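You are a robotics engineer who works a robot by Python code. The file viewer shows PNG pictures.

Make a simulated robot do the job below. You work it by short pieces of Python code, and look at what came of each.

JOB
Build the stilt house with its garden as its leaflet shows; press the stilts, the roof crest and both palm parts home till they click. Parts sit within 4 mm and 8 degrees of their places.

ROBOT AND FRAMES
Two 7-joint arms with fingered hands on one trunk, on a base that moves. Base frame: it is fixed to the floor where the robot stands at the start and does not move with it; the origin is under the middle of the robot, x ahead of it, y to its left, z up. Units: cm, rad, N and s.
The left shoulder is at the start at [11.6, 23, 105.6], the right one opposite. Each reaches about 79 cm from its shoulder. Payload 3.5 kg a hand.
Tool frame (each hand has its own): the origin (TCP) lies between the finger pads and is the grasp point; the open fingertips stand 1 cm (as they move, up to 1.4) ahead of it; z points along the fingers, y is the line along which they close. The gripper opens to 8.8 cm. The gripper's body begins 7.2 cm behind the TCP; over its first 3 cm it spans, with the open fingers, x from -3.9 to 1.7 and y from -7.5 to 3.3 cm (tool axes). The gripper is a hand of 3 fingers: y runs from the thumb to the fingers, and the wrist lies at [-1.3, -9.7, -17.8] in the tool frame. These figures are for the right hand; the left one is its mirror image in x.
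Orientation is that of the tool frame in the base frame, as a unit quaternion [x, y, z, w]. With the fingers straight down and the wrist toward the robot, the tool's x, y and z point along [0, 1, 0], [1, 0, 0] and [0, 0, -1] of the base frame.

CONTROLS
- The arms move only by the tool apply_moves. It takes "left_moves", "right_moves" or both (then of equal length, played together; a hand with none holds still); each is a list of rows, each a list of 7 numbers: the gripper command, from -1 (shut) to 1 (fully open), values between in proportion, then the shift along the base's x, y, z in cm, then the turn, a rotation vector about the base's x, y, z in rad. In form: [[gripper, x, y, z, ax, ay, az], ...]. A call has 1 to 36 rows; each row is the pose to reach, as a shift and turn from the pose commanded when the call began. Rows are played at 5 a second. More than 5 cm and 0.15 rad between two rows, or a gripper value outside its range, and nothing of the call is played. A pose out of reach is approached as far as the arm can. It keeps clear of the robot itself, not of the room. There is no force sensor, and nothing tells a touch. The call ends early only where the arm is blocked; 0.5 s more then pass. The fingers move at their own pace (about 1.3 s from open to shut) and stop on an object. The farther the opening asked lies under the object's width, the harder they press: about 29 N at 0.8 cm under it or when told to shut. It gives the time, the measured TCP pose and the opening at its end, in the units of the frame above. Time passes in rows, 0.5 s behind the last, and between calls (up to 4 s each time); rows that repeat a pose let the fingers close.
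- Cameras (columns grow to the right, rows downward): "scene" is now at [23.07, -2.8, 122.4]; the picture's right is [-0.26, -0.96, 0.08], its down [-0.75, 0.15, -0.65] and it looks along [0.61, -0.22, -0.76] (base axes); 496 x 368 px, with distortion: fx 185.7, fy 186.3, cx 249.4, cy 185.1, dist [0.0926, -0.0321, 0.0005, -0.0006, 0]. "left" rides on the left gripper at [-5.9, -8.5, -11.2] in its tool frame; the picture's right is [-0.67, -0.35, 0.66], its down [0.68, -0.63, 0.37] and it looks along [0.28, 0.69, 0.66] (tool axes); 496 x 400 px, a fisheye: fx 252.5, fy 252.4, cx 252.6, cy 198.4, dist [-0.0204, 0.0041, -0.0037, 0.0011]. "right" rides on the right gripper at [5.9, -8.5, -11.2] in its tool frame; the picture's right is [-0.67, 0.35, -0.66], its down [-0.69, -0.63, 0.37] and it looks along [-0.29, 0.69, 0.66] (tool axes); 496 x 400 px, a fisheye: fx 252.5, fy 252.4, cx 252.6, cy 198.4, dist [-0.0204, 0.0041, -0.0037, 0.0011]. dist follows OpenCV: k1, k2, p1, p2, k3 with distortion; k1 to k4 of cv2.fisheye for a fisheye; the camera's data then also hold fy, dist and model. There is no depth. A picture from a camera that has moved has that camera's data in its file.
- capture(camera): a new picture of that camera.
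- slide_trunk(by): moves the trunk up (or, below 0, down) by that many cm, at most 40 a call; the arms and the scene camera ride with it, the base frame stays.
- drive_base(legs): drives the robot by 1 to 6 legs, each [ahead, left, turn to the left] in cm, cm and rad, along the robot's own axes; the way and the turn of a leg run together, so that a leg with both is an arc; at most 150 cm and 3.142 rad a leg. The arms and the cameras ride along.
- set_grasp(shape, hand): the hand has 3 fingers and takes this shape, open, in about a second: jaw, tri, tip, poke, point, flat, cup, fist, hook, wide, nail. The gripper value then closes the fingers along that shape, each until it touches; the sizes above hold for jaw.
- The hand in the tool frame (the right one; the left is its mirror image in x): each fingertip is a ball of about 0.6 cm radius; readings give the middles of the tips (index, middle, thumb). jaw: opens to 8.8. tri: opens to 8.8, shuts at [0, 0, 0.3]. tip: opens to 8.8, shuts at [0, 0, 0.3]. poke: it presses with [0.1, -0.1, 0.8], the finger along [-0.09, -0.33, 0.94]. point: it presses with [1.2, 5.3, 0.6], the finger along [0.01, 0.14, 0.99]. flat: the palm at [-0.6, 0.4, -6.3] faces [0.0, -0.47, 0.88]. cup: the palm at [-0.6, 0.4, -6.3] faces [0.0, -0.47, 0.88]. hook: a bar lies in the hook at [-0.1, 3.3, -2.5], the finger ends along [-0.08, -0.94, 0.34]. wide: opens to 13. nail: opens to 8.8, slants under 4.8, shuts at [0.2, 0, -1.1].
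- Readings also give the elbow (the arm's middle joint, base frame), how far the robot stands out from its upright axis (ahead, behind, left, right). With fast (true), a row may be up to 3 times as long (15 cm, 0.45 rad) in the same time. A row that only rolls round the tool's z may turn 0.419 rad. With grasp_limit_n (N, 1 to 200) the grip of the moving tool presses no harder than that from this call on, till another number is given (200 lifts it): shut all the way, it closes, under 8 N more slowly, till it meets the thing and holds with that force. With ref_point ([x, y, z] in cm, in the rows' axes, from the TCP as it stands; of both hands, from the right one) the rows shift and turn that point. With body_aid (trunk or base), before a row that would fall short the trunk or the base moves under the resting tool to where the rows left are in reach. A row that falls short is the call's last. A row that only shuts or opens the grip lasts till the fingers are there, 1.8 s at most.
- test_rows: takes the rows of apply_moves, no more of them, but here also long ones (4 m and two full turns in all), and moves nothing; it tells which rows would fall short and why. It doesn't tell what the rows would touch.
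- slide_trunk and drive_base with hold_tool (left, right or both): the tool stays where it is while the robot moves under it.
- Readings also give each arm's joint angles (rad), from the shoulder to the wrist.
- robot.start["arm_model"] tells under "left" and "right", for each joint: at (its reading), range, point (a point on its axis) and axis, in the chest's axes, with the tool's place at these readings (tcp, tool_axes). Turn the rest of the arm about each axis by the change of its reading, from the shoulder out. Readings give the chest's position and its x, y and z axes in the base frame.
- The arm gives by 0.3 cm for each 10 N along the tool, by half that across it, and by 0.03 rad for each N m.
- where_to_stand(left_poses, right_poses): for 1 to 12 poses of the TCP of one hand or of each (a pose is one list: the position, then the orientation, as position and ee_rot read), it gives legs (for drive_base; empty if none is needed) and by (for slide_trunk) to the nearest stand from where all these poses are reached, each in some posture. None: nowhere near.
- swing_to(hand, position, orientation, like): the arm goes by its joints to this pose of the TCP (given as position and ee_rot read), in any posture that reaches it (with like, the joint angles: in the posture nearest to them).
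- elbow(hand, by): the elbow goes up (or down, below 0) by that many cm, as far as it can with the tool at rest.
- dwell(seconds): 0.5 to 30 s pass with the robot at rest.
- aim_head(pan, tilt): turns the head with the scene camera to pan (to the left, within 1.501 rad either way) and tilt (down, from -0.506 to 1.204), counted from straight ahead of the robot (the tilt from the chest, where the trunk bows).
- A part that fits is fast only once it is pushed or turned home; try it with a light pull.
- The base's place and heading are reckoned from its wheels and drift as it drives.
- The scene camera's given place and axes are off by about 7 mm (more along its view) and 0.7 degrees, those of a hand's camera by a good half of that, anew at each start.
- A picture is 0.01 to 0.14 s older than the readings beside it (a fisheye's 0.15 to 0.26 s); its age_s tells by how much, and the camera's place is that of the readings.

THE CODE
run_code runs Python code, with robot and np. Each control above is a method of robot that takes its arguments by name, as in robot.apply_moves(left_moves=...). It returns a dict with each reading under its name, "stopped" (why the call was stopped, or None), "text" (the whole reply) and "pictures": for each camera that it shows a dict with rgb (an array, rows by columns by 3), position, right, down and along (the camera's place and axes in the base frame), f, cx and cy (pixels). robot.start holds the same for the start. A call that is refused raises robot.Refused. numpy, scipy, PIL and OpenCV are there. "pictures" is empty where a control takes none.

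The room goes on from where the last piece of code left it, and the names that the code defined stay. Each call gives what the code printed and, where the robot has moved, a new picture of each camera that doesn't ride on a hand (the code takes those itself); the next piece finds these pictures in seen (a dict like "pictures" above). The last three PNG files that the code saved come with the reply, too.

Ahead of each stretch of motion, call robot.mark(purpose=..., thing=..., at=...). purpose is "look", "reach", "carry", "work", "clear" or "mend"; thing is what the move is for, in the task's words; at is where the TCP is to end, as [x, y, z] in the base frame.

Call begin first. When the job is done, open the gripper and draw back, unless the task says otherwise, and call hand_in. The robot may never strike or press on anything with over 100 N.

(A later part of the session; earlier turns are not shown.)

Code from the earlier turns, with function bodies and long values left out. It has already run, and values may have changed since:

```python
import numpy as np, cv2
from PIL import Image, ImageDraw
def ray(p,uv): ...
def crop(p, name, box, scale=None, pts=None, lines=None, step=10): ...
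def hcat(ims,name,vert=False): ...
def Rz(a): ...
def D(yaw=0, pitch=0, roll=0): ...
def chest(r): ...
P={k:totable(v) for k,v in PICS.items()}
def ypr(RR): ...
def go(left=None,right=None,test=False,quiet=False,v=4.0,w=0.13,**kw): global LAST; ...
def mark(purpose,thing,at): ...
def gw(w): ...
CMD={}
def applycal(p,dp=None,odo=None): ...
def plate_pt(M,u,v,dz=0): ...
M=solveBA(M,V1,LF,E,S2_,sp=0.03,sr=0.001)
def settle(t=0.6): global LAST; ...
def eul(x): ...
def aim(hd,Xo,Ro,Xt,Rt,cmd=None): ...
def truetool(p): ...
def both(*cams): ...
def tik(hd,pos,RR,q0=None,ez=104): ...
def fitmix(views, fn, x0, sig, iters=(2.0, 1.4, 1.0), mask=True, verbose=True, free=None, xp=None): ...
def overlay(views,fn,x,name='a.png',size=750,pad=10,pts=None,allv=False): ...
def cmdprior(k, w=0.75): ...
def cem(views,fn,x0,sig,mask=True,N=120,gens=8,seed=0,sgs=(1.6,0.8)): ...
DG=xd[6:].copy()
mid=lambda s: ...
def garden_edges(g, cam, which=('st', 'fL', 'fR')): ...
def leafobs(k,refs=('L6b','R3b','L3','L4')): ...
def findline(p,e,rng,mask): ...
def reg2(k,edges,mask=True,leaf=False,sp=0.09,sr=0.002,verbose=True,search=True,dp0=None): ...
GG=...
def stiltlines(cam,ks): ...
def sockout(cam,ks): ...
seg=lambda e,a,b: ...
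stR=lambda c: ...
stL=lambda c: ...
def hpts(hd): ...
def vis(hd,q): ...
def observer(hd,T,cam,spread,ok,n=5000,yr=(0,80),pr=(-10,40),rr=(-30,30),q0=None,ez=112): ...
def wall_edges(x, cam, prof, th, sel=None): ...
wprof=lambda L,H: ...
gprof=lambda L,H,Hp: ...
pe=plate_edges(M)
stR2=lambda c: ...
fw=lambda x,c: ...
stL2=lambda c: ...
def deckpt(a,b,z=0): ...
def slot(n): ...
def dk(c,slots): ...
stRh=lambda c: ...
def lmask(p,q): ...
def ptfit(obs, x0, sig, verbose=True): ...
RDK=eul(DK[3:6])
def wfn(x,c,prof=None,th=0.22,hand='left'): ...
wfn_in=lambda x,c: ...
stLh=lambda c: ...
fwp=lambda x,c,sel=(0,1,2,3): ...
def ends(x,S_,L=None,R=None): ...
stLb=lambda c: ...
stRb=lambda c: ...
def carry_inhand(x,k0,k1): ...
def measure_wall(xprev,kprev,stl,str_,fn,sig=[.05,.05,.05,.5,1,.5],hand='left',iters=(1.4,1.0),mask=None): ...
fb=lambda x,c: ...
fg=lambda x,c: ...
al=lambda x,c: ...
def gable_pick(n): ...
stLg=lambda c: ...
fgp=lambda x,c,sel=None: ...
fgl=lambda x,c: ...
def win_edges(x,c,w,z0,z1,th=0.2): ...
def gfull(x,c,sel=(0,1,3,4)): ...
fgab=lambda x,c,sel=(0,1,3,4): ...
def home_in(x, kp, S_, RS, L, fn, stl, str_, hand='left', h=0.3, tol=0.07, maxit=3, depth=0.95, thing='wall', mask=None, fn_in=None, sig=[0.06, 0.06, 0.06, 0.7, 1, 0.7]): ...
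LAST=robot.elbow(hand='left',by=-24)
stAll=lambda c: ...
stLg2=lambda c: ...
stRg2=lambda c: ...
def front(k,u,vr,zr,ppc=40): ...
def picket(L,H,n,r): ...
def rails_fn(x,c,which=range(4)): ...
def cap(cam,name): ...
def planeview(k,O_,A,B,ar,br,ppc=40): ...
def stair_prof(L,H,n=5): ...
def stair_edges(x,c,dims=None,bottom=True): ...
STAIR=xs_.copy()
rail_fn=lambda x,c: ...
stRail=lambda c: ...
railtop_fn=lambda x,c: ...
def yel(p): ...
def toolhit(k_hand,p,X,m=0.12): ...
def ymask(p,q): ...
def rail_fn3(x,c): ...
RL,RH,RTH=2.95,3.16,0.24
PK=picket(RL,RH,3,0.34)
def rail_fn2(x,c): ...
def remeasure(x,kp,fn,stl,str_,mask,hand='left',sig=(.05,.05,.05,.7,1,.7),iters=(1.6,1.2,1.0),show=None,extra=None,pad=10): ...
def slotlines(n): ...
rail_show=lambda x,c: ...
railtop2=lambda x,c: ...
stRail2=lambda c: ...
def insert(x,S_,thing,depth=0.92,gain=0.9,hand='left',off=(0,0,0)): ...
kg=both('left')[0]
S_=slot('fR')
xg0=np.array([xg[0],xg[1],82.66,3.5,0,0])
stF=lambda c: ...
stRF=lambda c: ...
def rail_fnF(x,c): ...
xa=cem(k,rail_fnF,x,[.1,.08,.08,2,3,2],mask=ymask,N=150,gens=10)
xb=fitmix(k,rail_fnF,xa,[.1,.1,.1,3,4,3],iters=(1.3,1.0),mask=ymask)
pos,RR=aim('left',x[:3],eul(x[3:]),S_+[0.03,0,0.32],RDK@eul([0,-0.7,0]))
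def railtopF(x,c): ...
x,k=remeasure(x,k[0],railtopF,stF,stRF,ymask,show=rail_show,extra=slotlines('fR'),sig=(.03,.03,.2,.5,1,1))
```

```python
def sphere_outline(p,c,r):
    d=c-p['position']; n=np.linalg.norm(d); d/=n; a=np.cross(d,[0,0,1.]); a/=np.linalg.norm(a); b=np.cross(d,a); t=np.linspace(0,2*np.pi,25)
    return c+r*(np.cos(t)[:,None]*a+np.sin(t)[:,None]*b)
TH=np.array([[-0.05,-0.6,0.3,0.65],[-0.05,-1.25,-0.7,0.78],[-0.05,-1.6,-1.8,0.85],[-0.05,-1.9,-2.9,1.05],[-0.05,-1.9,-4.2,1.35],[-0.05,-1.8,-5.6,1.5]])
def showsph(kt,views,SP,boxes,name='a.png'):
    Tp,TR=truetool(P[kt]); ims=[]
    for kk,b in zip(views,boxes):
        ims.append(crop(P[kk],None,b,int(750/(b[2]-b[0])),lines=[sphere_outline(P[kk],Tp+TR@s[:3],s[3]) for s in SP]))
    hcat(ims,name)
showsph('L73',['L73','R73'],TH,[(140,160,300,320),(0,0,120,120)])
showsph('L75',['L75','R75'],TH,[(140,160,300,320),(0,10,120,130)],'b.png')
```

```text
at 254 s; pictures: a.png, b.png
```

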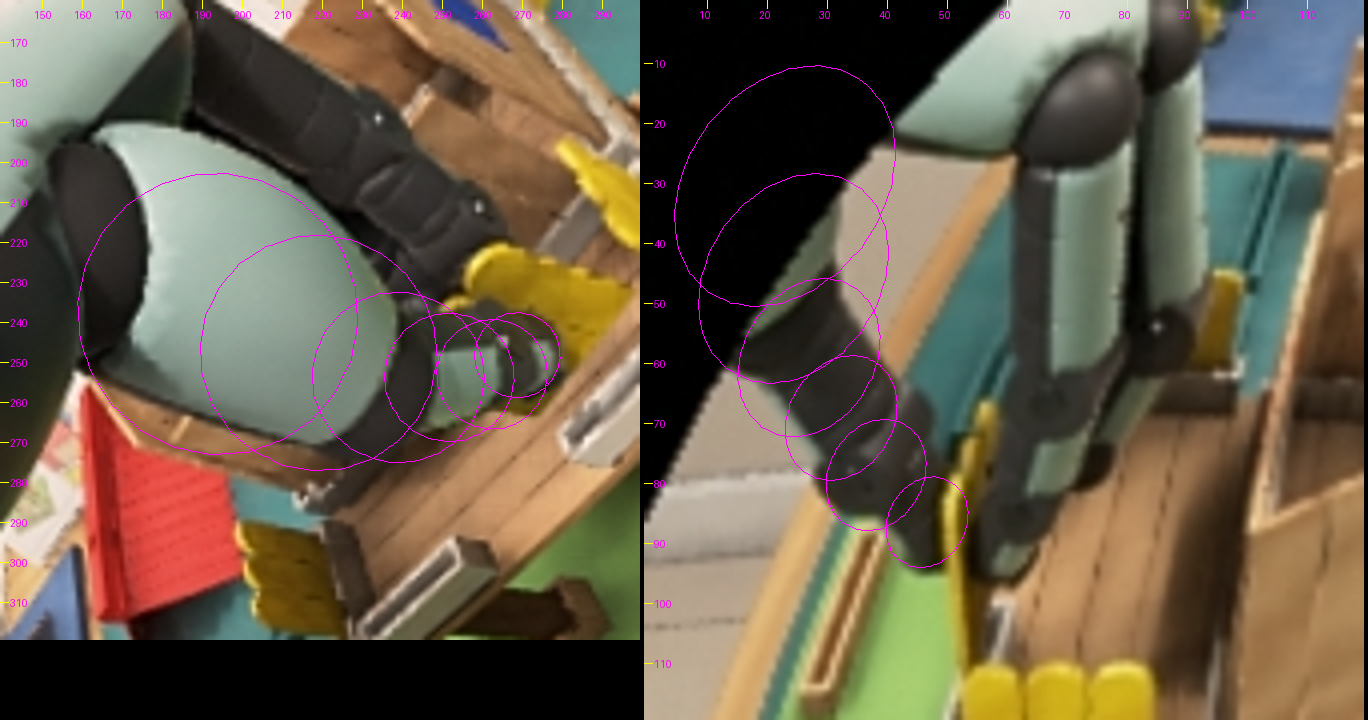

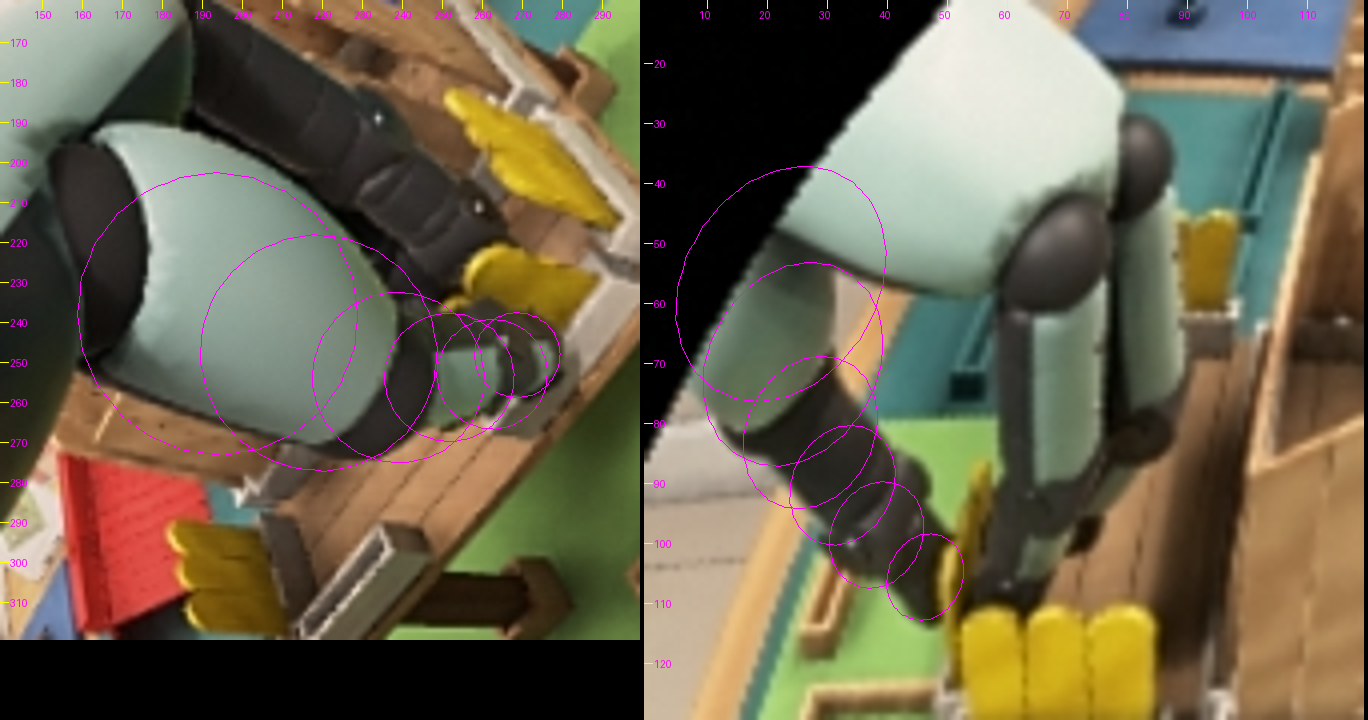

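```python
TH=np.array([[-0.05,-0.65,0.35,0.65],[-0.1,-1.25,-0.7,0.82],[-0.15,-1.65,-1.8,0.85],[-0.25,-2.1,-2.9,1.0],[-0.4,-2.2,-4.2,1.25],[-0.6,-2.1,-5.6,1.5]])
TH2=np.concatenate([np.linspace(TH[i],TH[i+1],4,endpoint=False) for i in range(len(TH)-1)]+[TH[-1:]])
Tp,TR=truetool(P['L73'])
for nm,uv,xx in (('midPIP',(87,57),0.95),('idxPIP',(69,65),-0.9),('idxDIP',(62,86),-0.7),('midMCP',(87,6),1.0),('idxMCP',(72,18),-1.0)):
    d=ray(P['R73'],uv); o=TR.T@(P['R73']['position']-Tp); d=TR.T@d; t=(xx-o[0])/d[0]; print(nm,o+d*t,'cm/px',t/252)
# refit the stairs with the newer pictures
xs=fitmix(['L63','L64','L68','L72'],lambda x,c:stair_edges(x,c),STAIR,[.1,.1,.02,1,.1,.1,.03,.03,.03],iters=(1.5,1.0),mask=lambda p,q:lmask(p,q))
def boxdist(X,c,h,R):
    l=abs((X-c)@R)-h; return np.linalg.norm(np.maximum(l,0),axis=-1)+np.minimum(l.max(-1),0)
def stairdist(X,x):
    Rs=eul(x[3:6]); W,L,H=x[6:9]; d=[]
    for i in range(5):
        d.append(boxdist(X,x[:3]+Rs@np.array([-L/2+(i+.5)*L/5,0,(i+1)*H/10]),np.array([L/10,W/2,(i+1)*H/10]),Rs))
    return np.min(d,0)
def thumbclear(pos,R,w):
    S=TH2.copy(); S[:,1]-=w/2*(S[:,2]+7.5)/7.8
    return (stairdist(pos+S[:,:3]@R.T,xs)-S[:,3]).min()
for dv in(-0.2,-0.45):
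  for pit in(4,0,-5,-10):
    print('dv',dv,'pitch',pit,[(ro,round(float(thumbclear(np.array([4.98,32.38+dv,85.15]),D(0,pit,ro),1.1)),2)) for ro in(5,10,15,20,25,30)])
overlay(['L68','L72'],lambda x,c:stair_edges(x,c),xs)
```

```text
midPIP [ 0.95  3.16 -1.73] cm/px 0.0889977108264537
idxPIP [-0.9   2.12 -2.4 ] cm/px 0.08267039360986551
idxDIP [-0.7   1.16 -0.14] cm/px 0.08972852929024953
midMCP [ 1.    3.13 -6.44] cm/px 0.0801800866775949
idxMCP [-1.    2.6  -6.49] cm/px 0.07364578446895041
[1.521, 31.741, 82.638, 104.208, -0.373, -0.064, 2.752, 4.426, 5.891] 
  +- [0.01, 0.01, 0.01, 0.14, 0.08, 0.07, 0.01, 0.01, 0.01] 
   {'L63': (168, 0.19), 'L64': (172, 0.19), 'L68': (193, 0.2), 'L72': (193, 0.27)} {}
dv -0.2 pitch 4 [(5, -0.69), (10, -0.73), (15, -0.76), (20, -0.78), (25, -0.73), (30, -0.67)]
dv -0.2 pitch 0 [(5, -0.55), (10, -0.58), (15, -0.62), (20, -0.67), (25, -0.67), (30, -0.62)]
dv -0.2 pitch -5 [(5, -0.44), (10, -0.47), (15, -0.5), (20, -0.52), (25, -0.54), (30, -0.55)]
dv -0.2 pitch -10 [(5, -0.31), (10, -0.33), (15, -0.36), (20, -0.4), (25, -0.43), (30, -0.45)]
dv -0.45 pitch 4 [(5, -0.74), (10, -0.76), (15, -0.69), (20, -0.63), (25, -0.57), (30, -0.53)]
dv -0.45 pitch 0 [(5, -0.6), (10, -0.62), (15, -0.62), (20, -0.58), (25, -0.53), (30, -0.5)]
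dv -0.45 pitch -5 [(5, -0.5), (10, -0.52), (15, -0.53), (20, -0.51), (25, -0.47), (30, -0.45)]
dv -0.45 pitch -10 [(5, -0.37), (10, -0.38), (15, -0.4), (20, -0.4), (25, -0.4), (30, -0.39)]
at 254 s; pictures: a.png
```

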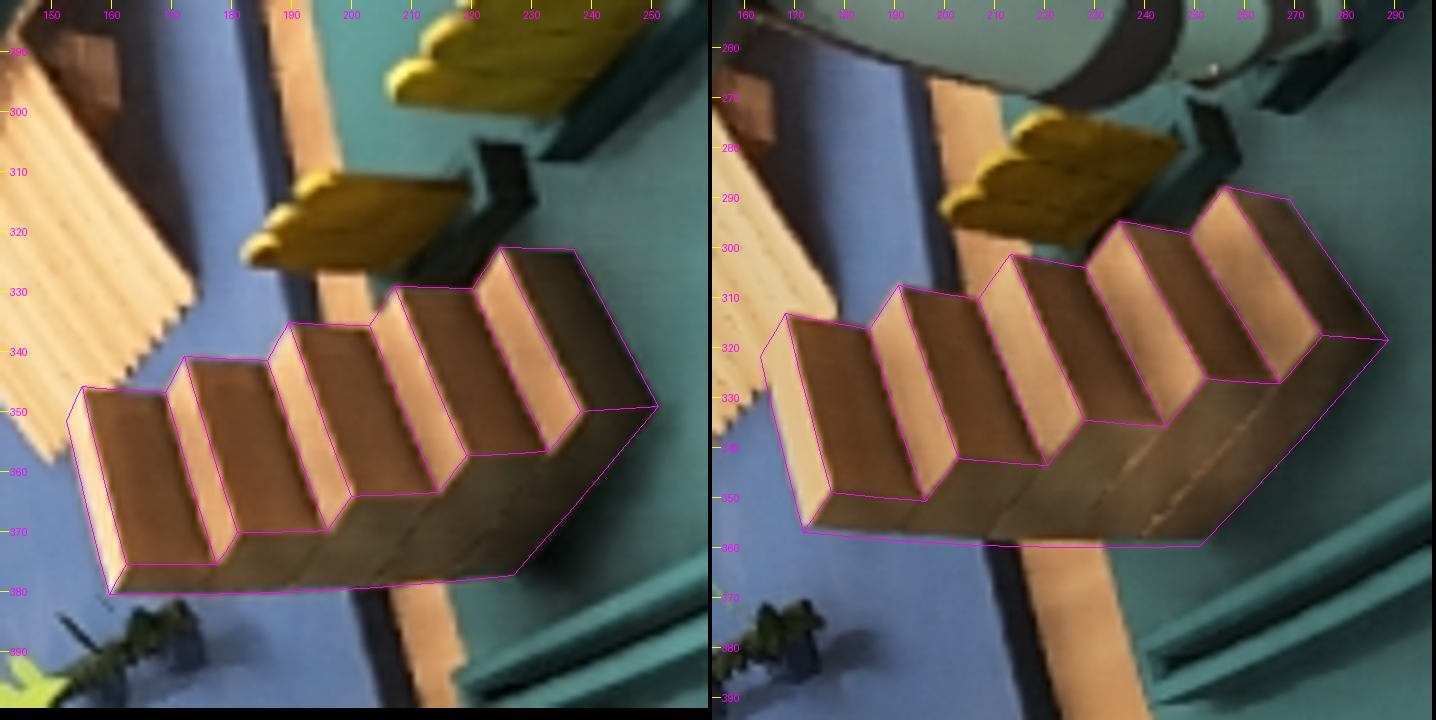

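```python
def tcp_for(R,w,gap,v,z):
    # TCP such that the thumb tip centre lies at height z, place v and leaves the gap to the rail's face
    t=np.array([-0.05,-0.53-w/2,0.3]); return np.array([4.94-0.12-gap-0.53,v,z])-R@t
for gap in(0.15,):
 for v in(32.3,32.6):
  for pit in(-5,-10,-15,-20,-25):
    print('v',v,'pitch',pit,[(ro,round(float(min(thumbclear(tcp_for(D(0,pit,ro),1.1,gap,v,84.9)+[0,0,h],D(0,pit,ro),1.1-0.2) for h in np.arange(0,4,.25))),2)) for ro in(-20,-10,0,10,20)])
print(tcp_for(D(0,-15,0),1.1,0.15,32.4,84.9))
for pit in(-15,-20): tik('left',np.array([5.3,32.3,85.1]),D(0,pit,0))
```

```text
v 32.3 pitch -5 [(-20, -0.46), (-10, -0.31), (0, -0.24), (10, -0.13), (20, -0.22)]
v 32.3 pitch -10 [(-20, -0.14), (-10, -0.07), (0, -0.02), (10, 0.0), (20, -0.08)]
v 32.3 pitch -15 [(-20, 0.17), (-10, 0.16), (0, 0.18), (10, 0.12), (20, 0.05)]
v 32.3 pitch -20 [(-20, 0.36), (-10, 0.33), (0, 0.29), (10, 0.24), (20, 0.16)]
v 32.3 pitch -25 [(-20, 0.45), (-10, 0.43), (0, 0.39), (10, 0.33), (20, 0.27)]
v 32.6 pitch -5 [(-20, -0.4), (-10, -0.34), (0, -0.32), (10, -0.18), (20, -0.15)]
v 32.6 pitch -10 [(-20, -0.11), (-10, -0.05), (0, -0.08), (10, 0.02), (20, -0.02)]
v 32.6 pitch -15 [(-20, 0.18), (-10, 0.23), (0, 0.16), (10, 0.19), (20, 0.12)]
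v 32.6 pitch -20 [(-20, 0.43), (-10, 0.41), (0, 0.36), (10, 0.31), (20, 0.23)]
v 32.6 pitch -25 [(-20, 0.53), (-10, 0.5), (0, 0.46), (10, 0.41), (20, 0.34)]
[ 5.26 32.45 84.91]
left [ 5.3 32.3 85.1] [  0. -15.   0.] [ 0.57  0.91 -0.49  1.63  1.29 -1.57  1.  ] 0.0 0.00 elbow [-25.49  45.68 103.99] reach 44.4
left [ 5.3 32.3 85.1] [  0. -20.   0.] [ 0.62  0.87 -0.49  1.56  1.37 -1.68  1.  ] 0.0 0.00 elbow [-24.17  44.71 103.99] reach 45.8
at 254 s; pictures: none, as the robot has not moved
```

```python
FR_cmd=(CMD['left'][0].copy(),CMD['left'][1].copy()); FR_x=x.copy(); FR_k=k
p0=CMD['left'][0]; RG4=D(0,-19,0)
G4=tcp_for(RG4,1.2,0.18,32.38,84.75); print(G4)
G=G4+[0.12,-0.05,0.03]
wp=[(np.array([-4.8,3.0,96.3]),D(-3,2,7),None),(np.array([-3.0,14.0,96.2]),D(-2,-5,4),None),(np.array([3.0,26.5,93.5]),D(0,-15,1),None),(G+[0,-0.4,5.5],RG4,None),(G+[0,0,2.3],RG4,None,2)]
mark('clear','third yellow rail',p0+[0,0,3.2])
go(left=[(None,None,gw(1.2),None,2),(p0+[-0.1,0,1.8],None,None,2),(p0+[-0.5,0.5,3.4],None,None,2)],quiet=True)
mark('reach','fourth yellow rail',G)
go(left=wp); settle(0.5)
kh=both('left')[0]
st4=lambda c: stair_edges(xs,c)
reg2(kh,st4,mask=lmask,leaf=True)
Tp,TR=truetool(P[kh]); tips=np.array(LAST['left_fingertips']); print('tips true',Tp+tips@TR.T)
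x4=cem([kh],railtop2,np.array([4.94,32.38,82.64,0,0,0]),[.06,.06,.01,1,2,.3],mask=ymask); print(x4)
crop(P[kh],'a.png',(170,160,370,360),5,lines=[np.array(e[:2]) for e in rail_show(x4,P[kh])+st4(P[kh]) if e[2]])
```

```text
[ 5.28 32.43 84.67]
left at [ 5.19 32.47 86.98] ypr [  0.13 -19.01  -0.02] w 1.14 | err [-0.21  0.09 -0.02] [-0.02  0.01  0.13] 
   q [ 0.52  0.48  0.02  1.62  1.19 -2.13  0.89] elbow [-25.29  36.99  96.75] tips [[-0.46, 1.24, 0.27], [0.87, 1.23, 0.39], [0.01, -1.26, 0.34]]
t 260.2 stopped None chest [-45.09   0.55 119.73]
pictures ['L76']
reg L76 true-cmd [-0.15 -0.06  0.  ] rot [-0.35  0.25 -3.  ] 163 5 med 0.18
tips true [[ 6.34 31.86 86.34]
 [ 6.28 33.19 86.22]
 [ 3.95 32.32 87.09]]
[ 4.95 32.4  82.64  0.05 -1.1   0.  ]
at 261 s; pictures: scene, a.png
```

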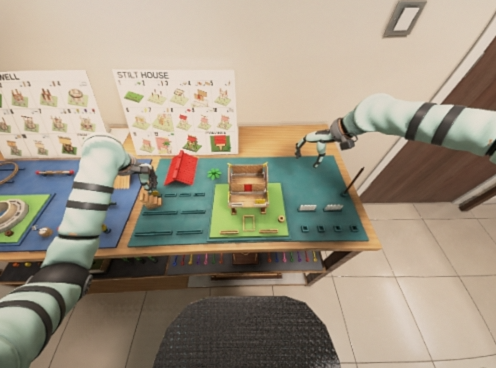

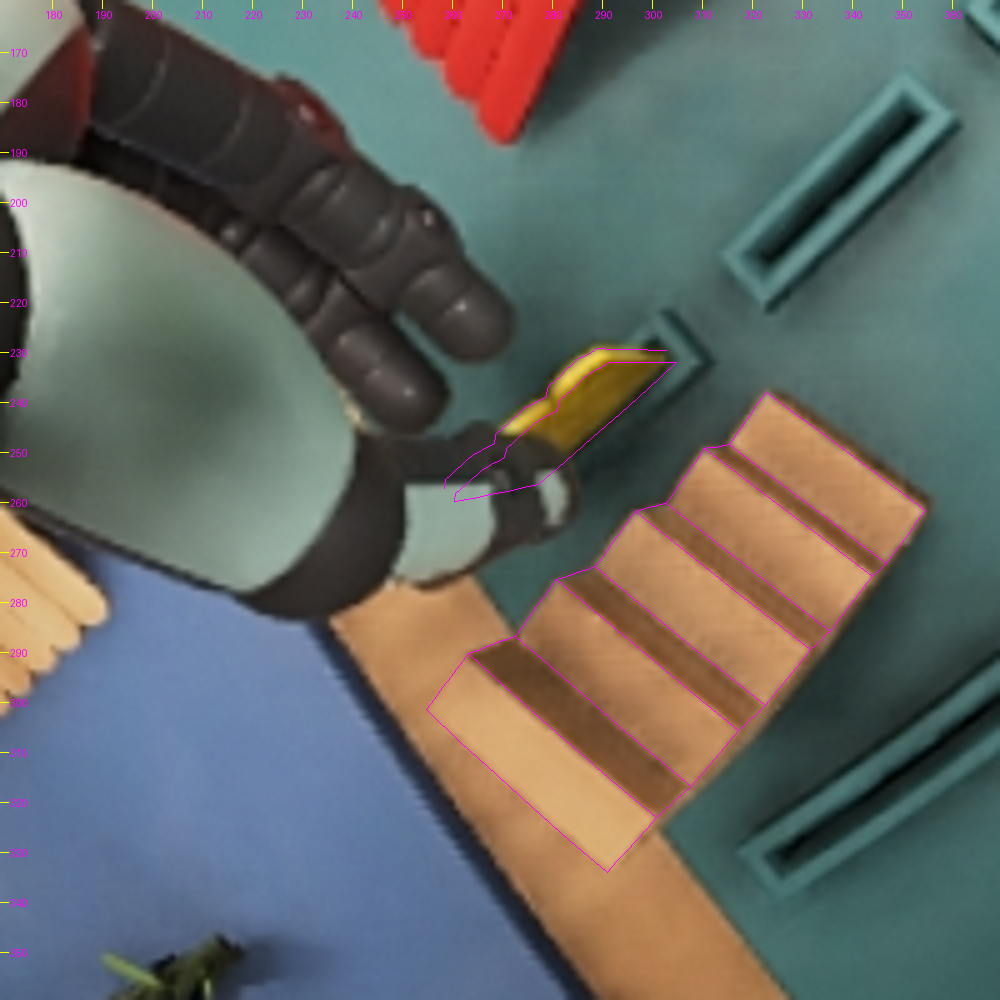

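```python
print([round(float(thumbclear(Tp+[0.08,0,-h],TR,1.2)),2) for h in np.arange(0,1.95,0.3)])
G=CMD['left'][0]+[0.06,0,-1.9]; print(G)
mark('reach','fourth yellow rail',G)
go(left=[(G,None,None,1.0),(None,None,-1.0)],grasp_limit_n=8)
kg=both('left')[0]
reg2(kg,st4,mask=lmask,leaf=True)
xg=cem([kg],railtop2,x4,[.06,.06,.02,3,3,.5],mask=ymask); print(xg)
crop(P[kg],'a.png',(190,180,350,340),6,lines=[np.array(e[:2]) for e in rail_show(xg,P[kg])+st4(P[kg]) if e[2]])
```

```text
[0.53, 0.45, 0.38, 0.34, 0.34, 0.33, 0.25]
[ 5.46 32.38 85.1 ]
left at [ 5.18 32.34 85.21] ypr [  0.13 -19.01  -0.02] w 0.03 | err [-0.28 -0.04  0.11] [-0.02  0.01  0.13] 
   q [ 0.5   0.47  0.01  1.59  1.14 -2.05  0.84] elbow [-25.44  36.66  96.39] tips [[-0.52, 0.51, 0.27], [0.88, 0.45, 0.3], [-0.07, -0.6, 0.26]]
t 262.5 stopped None chest [-45.08   0.56 119.73]
pictures ['L77']
reg L77 true-cmd [-0.16 -0.06  0.04] rot [-0.41 -1.64 -1.42] 175 5 med 0.18
[ 4.92 32.39 82.64 -1.63  5.29  0.3 ]
at 262 s; pictures: scene, a.png
```

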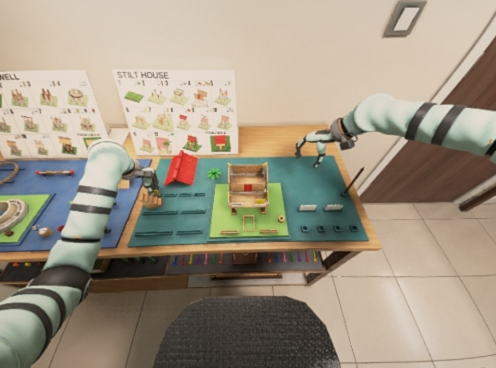

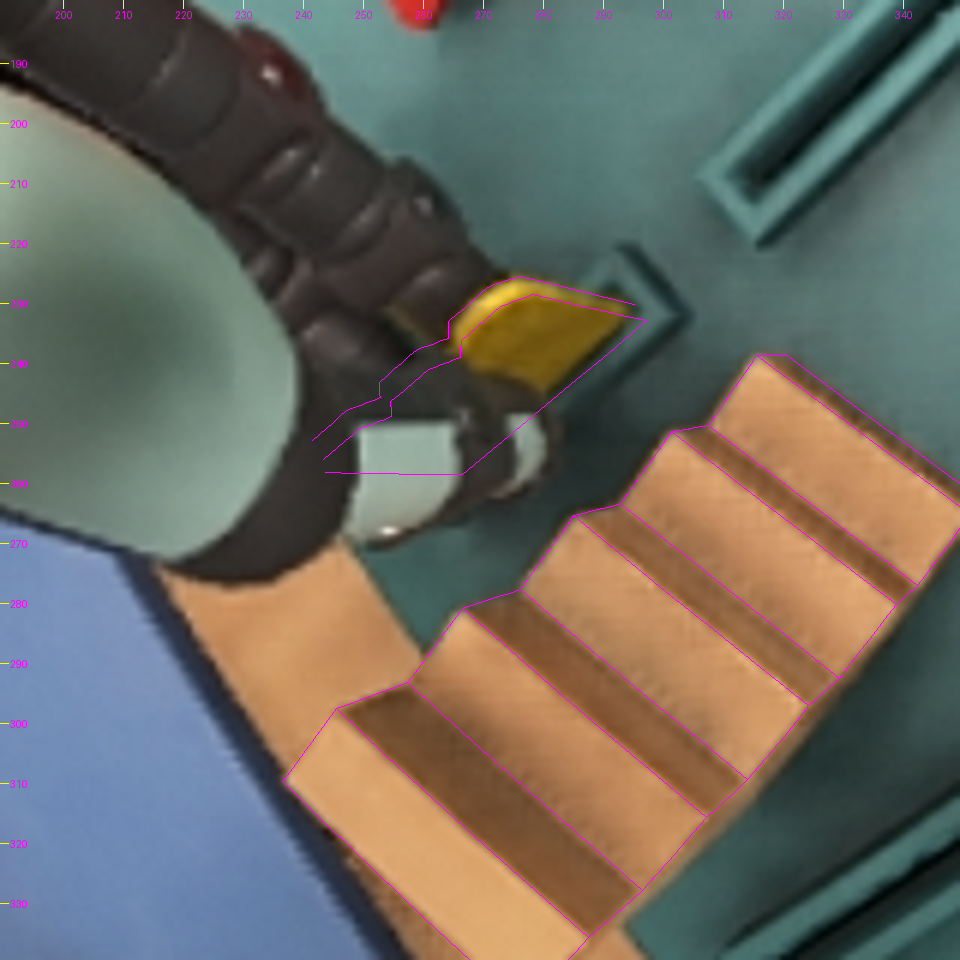

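```python
S_=slot('fL'); G=CMD['left'][0]
pos=np.array([-4.15,3.2,94.85]); RR=D(-3,0,0)
wp=[(G+[0.08,0,1.6],None,None,1.0),(G+[0.2,-0.8,4.6],None,None),(np.array([2.5,25.0,93.5]),D(-1,-13,0),None),(np.array([-3.6,12.5,96.4]),D(-3,-3,0),None),(np.array([-4.6,4.6,96.3]),RR,None),(pos,RR,None,1.5)]
mark('carry','fourth yellow rail',pos-[0,0,2.2])
go(left=wp); settle(0.5); k=both('left','right')
stFL=lambda c: dk(c,('fL',))+garden_edges(GG,c,('fL','fR','st'))+[seg(pe[1],0.3,1),seg(pe[2],0,0.6)]+sockout(c,['NR'])
reg2(k[0],stFL,mask=lmask); reg2(k[1],stRF,leaf=True)
x=carry_inhand(xg,kg,k[0]); print(x)
overlay(k,lambda x,c:rail_show(x,c)+slotlines('fL')(c),x,allv=True,pad=20)
Image.fromarray(P[k[0]]['rgb']).resize((992,800),Image.BICUBIC).save('b.png')
```

```text
left at [-4.23  3.33 94.74] ypr [-2.89  0.08 -0.08] w 0.03 | err [-0.08  0.13 -0.11] [-0.09 -0.07  0.11] 
   q [ 0.67  0.24 -0.72  2.15  1.11 -2.56  1.94] elbow [-22.03  27.31  96.  ] tips [[-0.52, 0.51, 0.27], [0.78, 0.39, 0.31], [-0.13, -0.52, 0.23]]
t 266.4 stopped None chest [-45.02   0.36 119.78]
pictures ['L78', 'R78']
reg L78 true-cmd [-0.21  0.15 -0.03] rot [0.76 2.59 1.76] 145 0 med 0.10
reg R78 true-cmd [-0.01 -0.06  0.03] rot [-0.57  0.12 -2.57] 128 18 med 0.15
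[ -3.91   3.41  92.34  -4.57 -13.61   1.07]
at 267 s; pictures: scene, a.png, b.png
```

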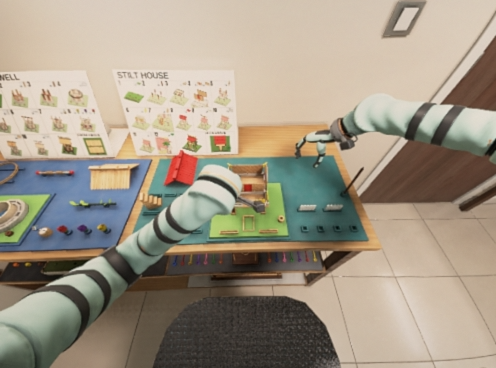

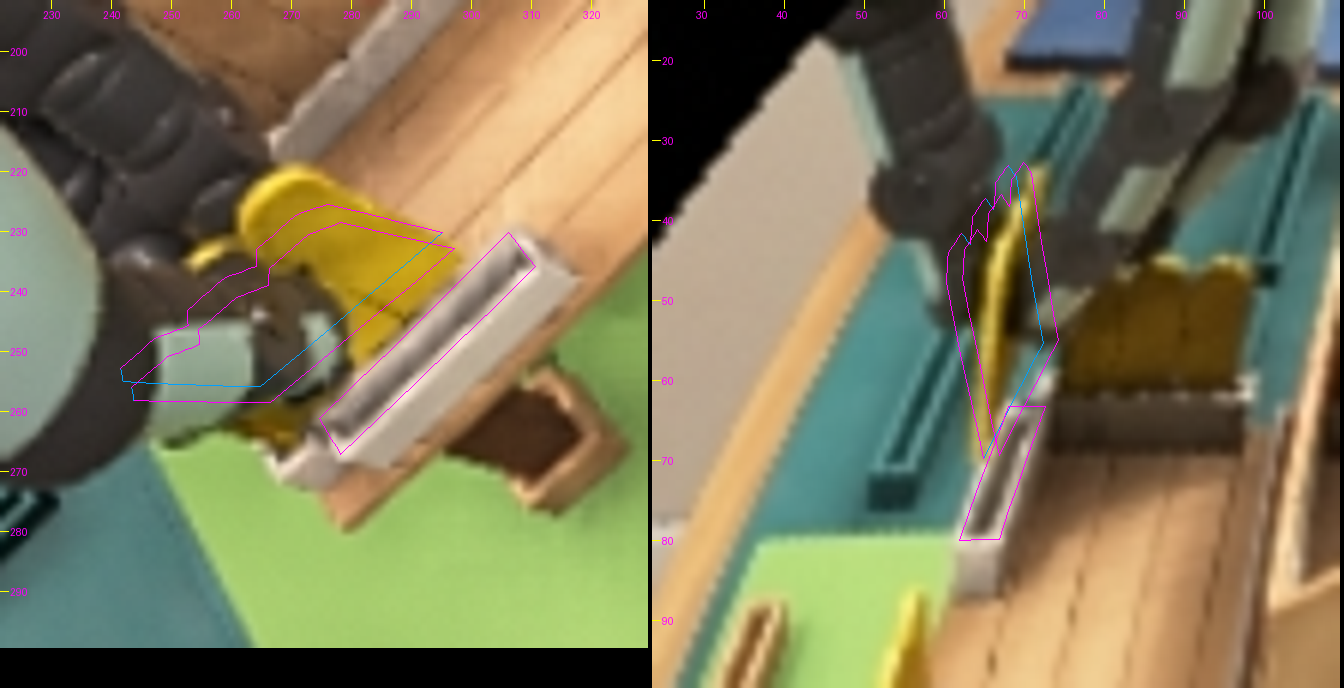

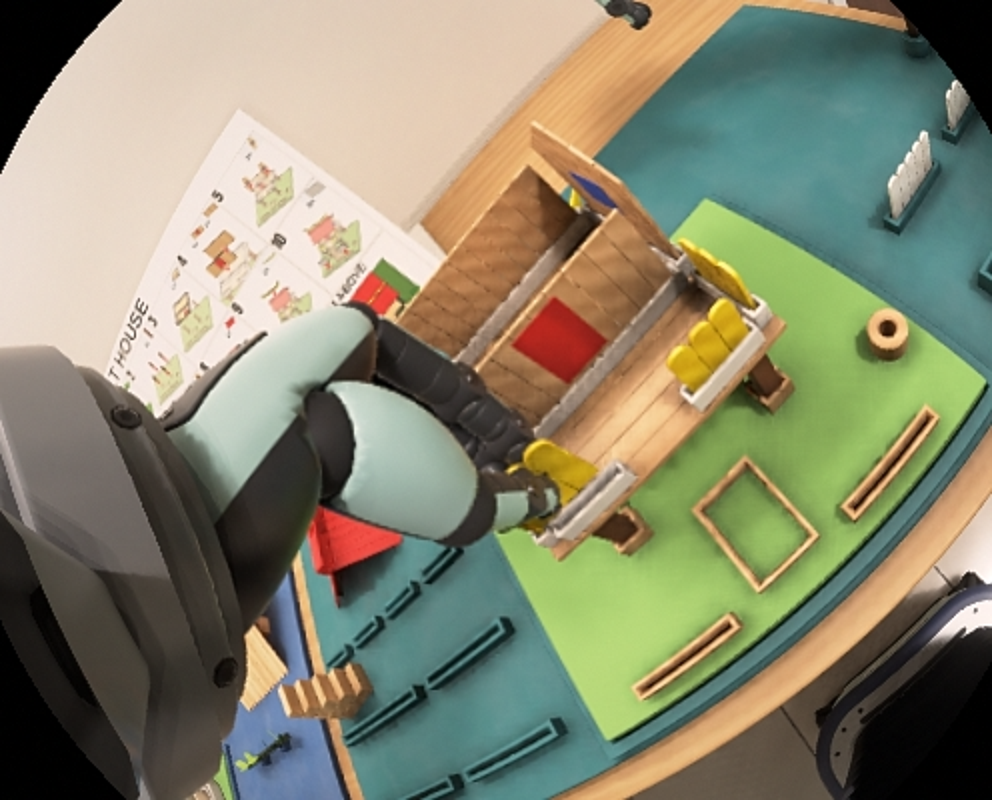

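```python
xa=cem(k,rail_fnF,np.array([-4.15,3.3,92.35,0,-2,0]),[.12,.12,.15,3,4,4],mask=ymask,N=200,gens=12); print(xa)
xb=fitmix(k,rail_fnF,xa,[.1,.1,.1,3,4,3],iters=(1.3,1.0),mask=ymask)
overlay(k,lambda x,c:rail_show(x,c)+slotlines('fL')(c),xb,allv=True,pad=8); ends(xb,S_,2.95,RDK)
```

```text
[-4.27  3.39 92.2   4.32  1.83 -0.13]
[-4.347, 3.369, 92.261, 3.78, 3.066, -0.292] 
  +- [0.02, 0.02, 0.02, 0.56, 0.33, 0.44] 
   {'L78': (31, 0.15), 'R78': (27, 0.13)} {}
ends [array([-0.33,  1.56,  1.07]), array([-0.15, -1.39,  1.09])] tilt 3.0664479878687123
at 267 s; pictures: a.png
```

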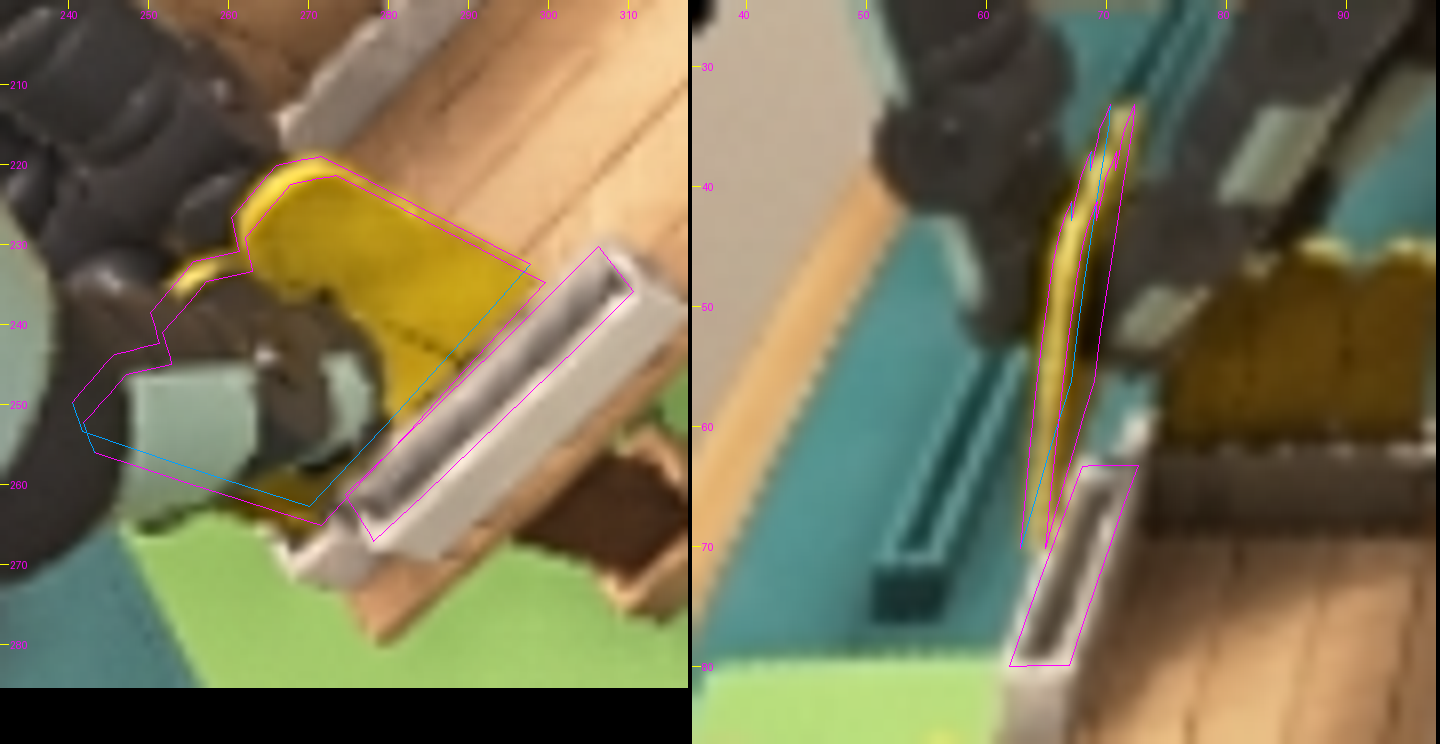

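```python
x=xb.copy()
pos,RR=aim('left',x[:3],eul(x[3:]),S_+[-0.05,0.04,0.32],RDK); print(pos-CMD['left'][0],ypr(RR))
mark('carry','fourth yellow rail',pos-[0,0,1.25])
go(left=[(pos+[0,0,0.3],RR,None),(pos,RR,None)],quiet=True)
x,k=remeasure(x,k[0],rail_fnF,stFL,stRF,ymask,show=rail_show,extra=slotlines('fL')); ends(x,S_,RL,RDK)
```

```text
[ 0.04 -0.07 -0.75] [-6.47  2.94  0.67]
pictures ['L79', 'R79']
reg L79 true-cmd [-0.16  0.16  0.  ] rot [0.13 2.07 1.27] 144 0 med 0.11
reg R79 true-cmd [-0.01 -0.08  0.02] rot [-0.46  0.13 -2.63] 131 18 med 0.11
[-4.113, 3.315, 91.565, 0.05, -0.035, -0.037] 
  +- [0.02, 0.01, 0.01, 0.42, 0.33, 0.35] 
   {'L79': (30, 0.19), 'R79': (27, 0.09)} {}
vs carried [ 0.   -0.01  0.02 -0.25 -0.13 -0.06]
ends [array([0.  , 1.51, 0.38]), array([-0.01, -1.44,  0.38])] tilt -0.03528460766102019
at 268 s; pictures: scene, a.png
```

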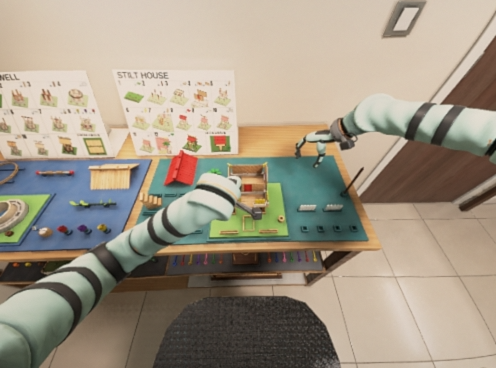

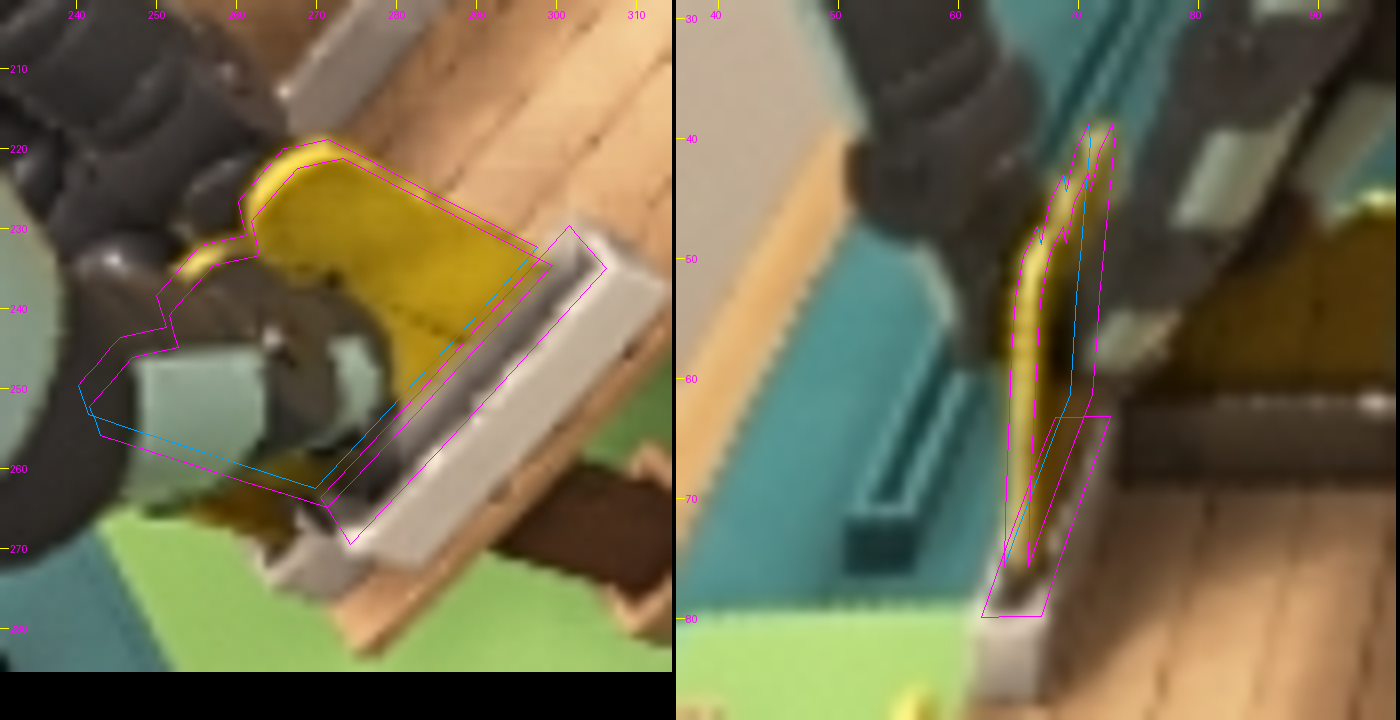

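```python
insert(x,S_,'fourth yellow rail',gain=0.0)
x,k=remeasure(x,k[0],railtopF,stFL,stRF,ymask,show=rail_show,extra=slotlines('fL'),sig=(.03,.03,.2,.5,1,1)); ends(x,S_,RL,RDK)
```

```text
pictures ['L80', 'R80']
reg L80 true-cmd [-0.23  0.15 -0.01] rot [-0.21  1.24  1.46] 135 0 med 0.10
reg R80 true-cmd [-0.01 -0.06  0.02] rot [-0.49  0.13 -2.55] 131 18 med 0.15
[-4.185, 3.308, 90.257, 0.097, 0.251, 0.153] 
  +- [0.03, 0.02, 0.02, 0.46, 0.51, 0.53] 
   {'L80': (19, 0.19), 'R80': (11, 0.11)} {}
vs carried [ 0.   -0.    0.01  0.04  0.37  0.21]
ends [array([-0.07,  1.5 , -0.92]), array([-0.08, -1.45, -0.93])] tilt 0.2508674117455296
at 270 s; pictures: scene, a.png
```

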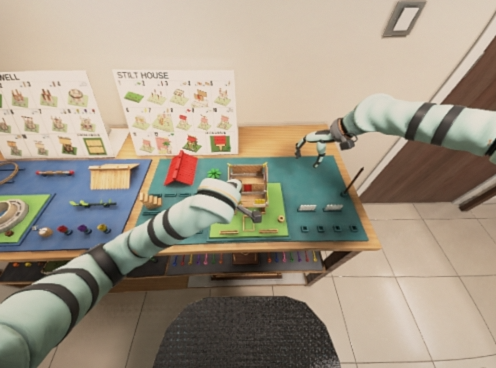

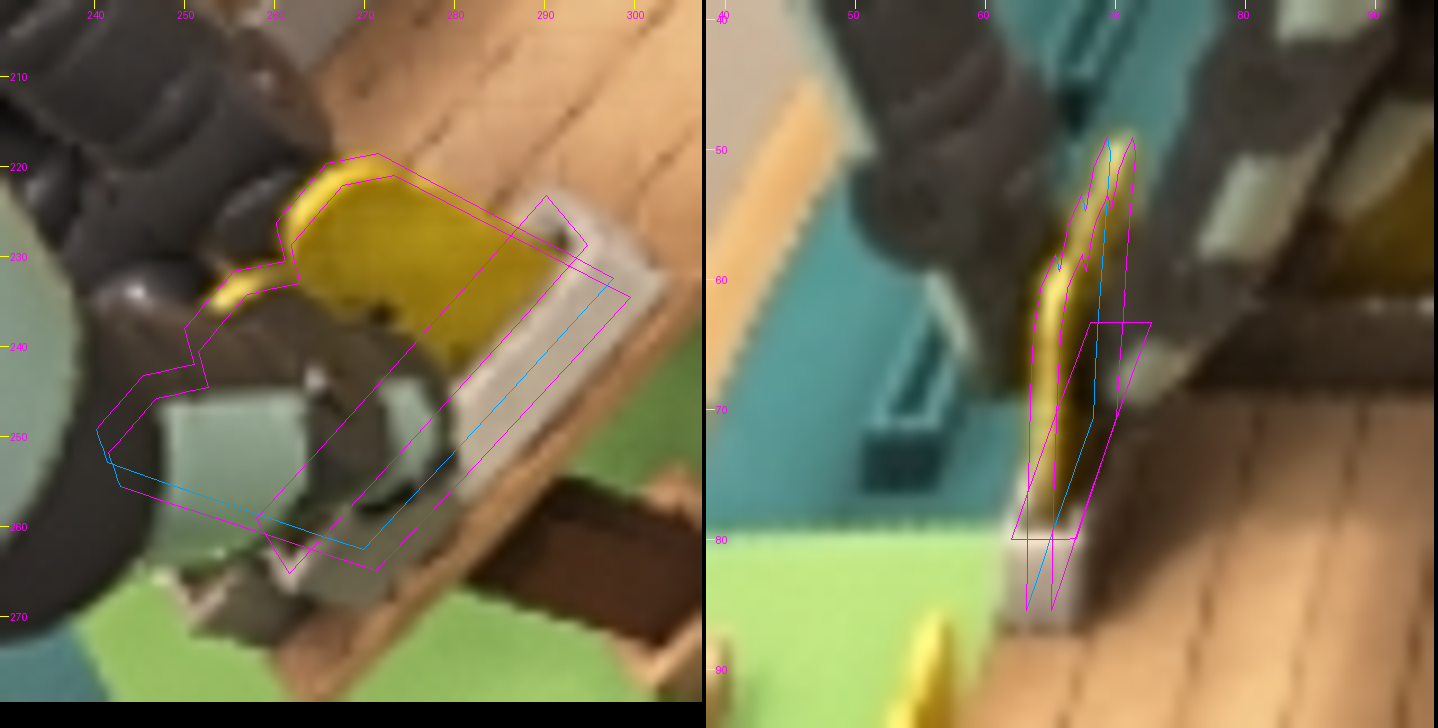

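```python
print(DG, [np.round(e[0],2).tolist() for e in dk(P['R80'],())][:8])
cp,cR=chest(LAST)
xs=np.array([1.52,31.74,82.58,104.2,0,0,2.76,4.42,5.94])
Rs=eul(xs[3:6]); RGs=D(14.2,3,20); Gs=xs[:3]+Rs@np.array([0.45,0,3.0]); print(Gs)
SF=plate_pt(M,-5.985,0,0); RSF=Rz(M['pl'][2]); print(SF)
Gp=SF+RSF@np.array([0.45,0,3.0]); RGp=RSF@Rs.T@RGs
tik('left',Gs,RGs); tik('left',Gp,RGp); tik('left',Gp+[-0.6,0,3],RGp)
```

```text
[-1.43  5.97  5.21  5.71 -1.41  5.96  5.71 -5.73 -2.34 -5.83  1.72  5.09  0.3   0.96  0.46  6.2   6.07] []
[ 1.41 32.18 85.58]
[-7.13 -0.18 83.92]
left [ 1.41 32.18 85.58] [14.2  3.  20. ] [ 0.55  0.96 -0.78  1.98  0.84 -1.92  1.7 ] 0.0 0.00 elbow [-26.51  46.43 104.  ] reach 37.0
left [-6.68 -0.18 86.92] [-89.55   3.    20.  ] [ 0.87  0.7  -1.16  2.05  1.01 -1.02  0.11] 0.0 0.00 elbow [-18.19  38.32 104.  ] reach 35.4
left [-7.28 -0.18 89.92] [-89.55   3.    20.  ] [ 0.86  0.7  -1.07  2.12  1.09 -1.15  0.15] 0.0 0.00 elbow [-18.2   38.34 103.99] reach 33.6
at 270 s; pictures: none, as the robot has not moved
```

```python
p0=CMD['left'][0]; G=Gs+[0.17,-0.03,0]
mark('clear','fourth yellow rail',p0+[0,0,3.4])
go(left=[(None,None,gw(1.2),None,2),(p0+[-0.1,0,1.8],None,None,2),(p0+[-0.5,0.3,3.4],None,None,2)],quiet=True)
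mark('reach','stairs',G)
go(left=[(np.array([-4.2,13.0,96.2]),D(2,3,8),gw(3.0)),(np.array([0.2,27.0,93.5]),D(12,3,18),gw(4.4)),(G+[0.25,-1.2,4.6],RGs,None,3),(G,RGs,None,1.6),(None,None,gw(1.6))],grasp_limit_n=8)
kg=both('left')[0]
reg2(kg,lambda c:[seg(pe[3],0.3,1)],mask=lmask,leaf=True,search=False)
stair_fn=lambda x,c:stair_edges(np.r_[x[:6],xs[6:9]],c)
crop(P[kg],'a.png',(140,140,380,380),4,lines=[np.array(e[:2]) for e in stair_fn(xs,P[kg]) if e[2]])
```

```text
left at [ 1.58 32.36 85.73] ypr [14.29  3.08 20.07] w 2.4 | err [0.01 0.22 0.15] [ 0.08 -0.06  0.1 ] 
   q [ 0.45  0.85 -0.61  1.99  0.77 -1.96  1.57] elbow [-28.61  44.64 101.21] tips [[-0.46, 1.73, 0.27], [0.84, 1.76, 0.31], [0.03, -1.9, 0.17]]
t 276.0 stopped None chest [-45.09   0.6  119.84]
pictures ['L81']
Traceback (most recent call last):
  File "code140", line 7, in <module>
    reg2(kg,lambda c:[seg(pe[3],0.3,1)],mask=lmask,leaf=True,search=False)
    ~~~~^^^^^^^^^^^^^^^^^^^^^^^^^^^^^^^^^^^^^^^^^^^^^^^^^^^^^^^^^^^^^^^^^^
ValueError: need at least one array to concatenate
at 276 s; pictures: scene
```

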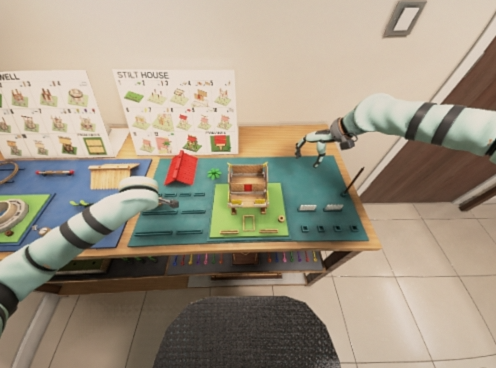

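```python
M['d'+kg]=cmdprior(kg); applycal(P[kg],M['d'+kg])
stair_fn=lambda x,c:stair_edges(np.r_[x[:6],xs[6:9]],c)
xg=cem([kg],stair_fn,xs[:6],[.15,.15,.05,3,1,1],mask=lmask,N=150,gens=10); print(xg)
crop(P[kg],'a.png',(140,140,380,380),4,lines=[np.array(e[:2]) for e in stair_fn(xg,P[kg]) if e[2]])
```

```text
[  1.73  31.85  82.61 104.27  -1.41  -0.41]
at 276 s; pictures: a.png
```

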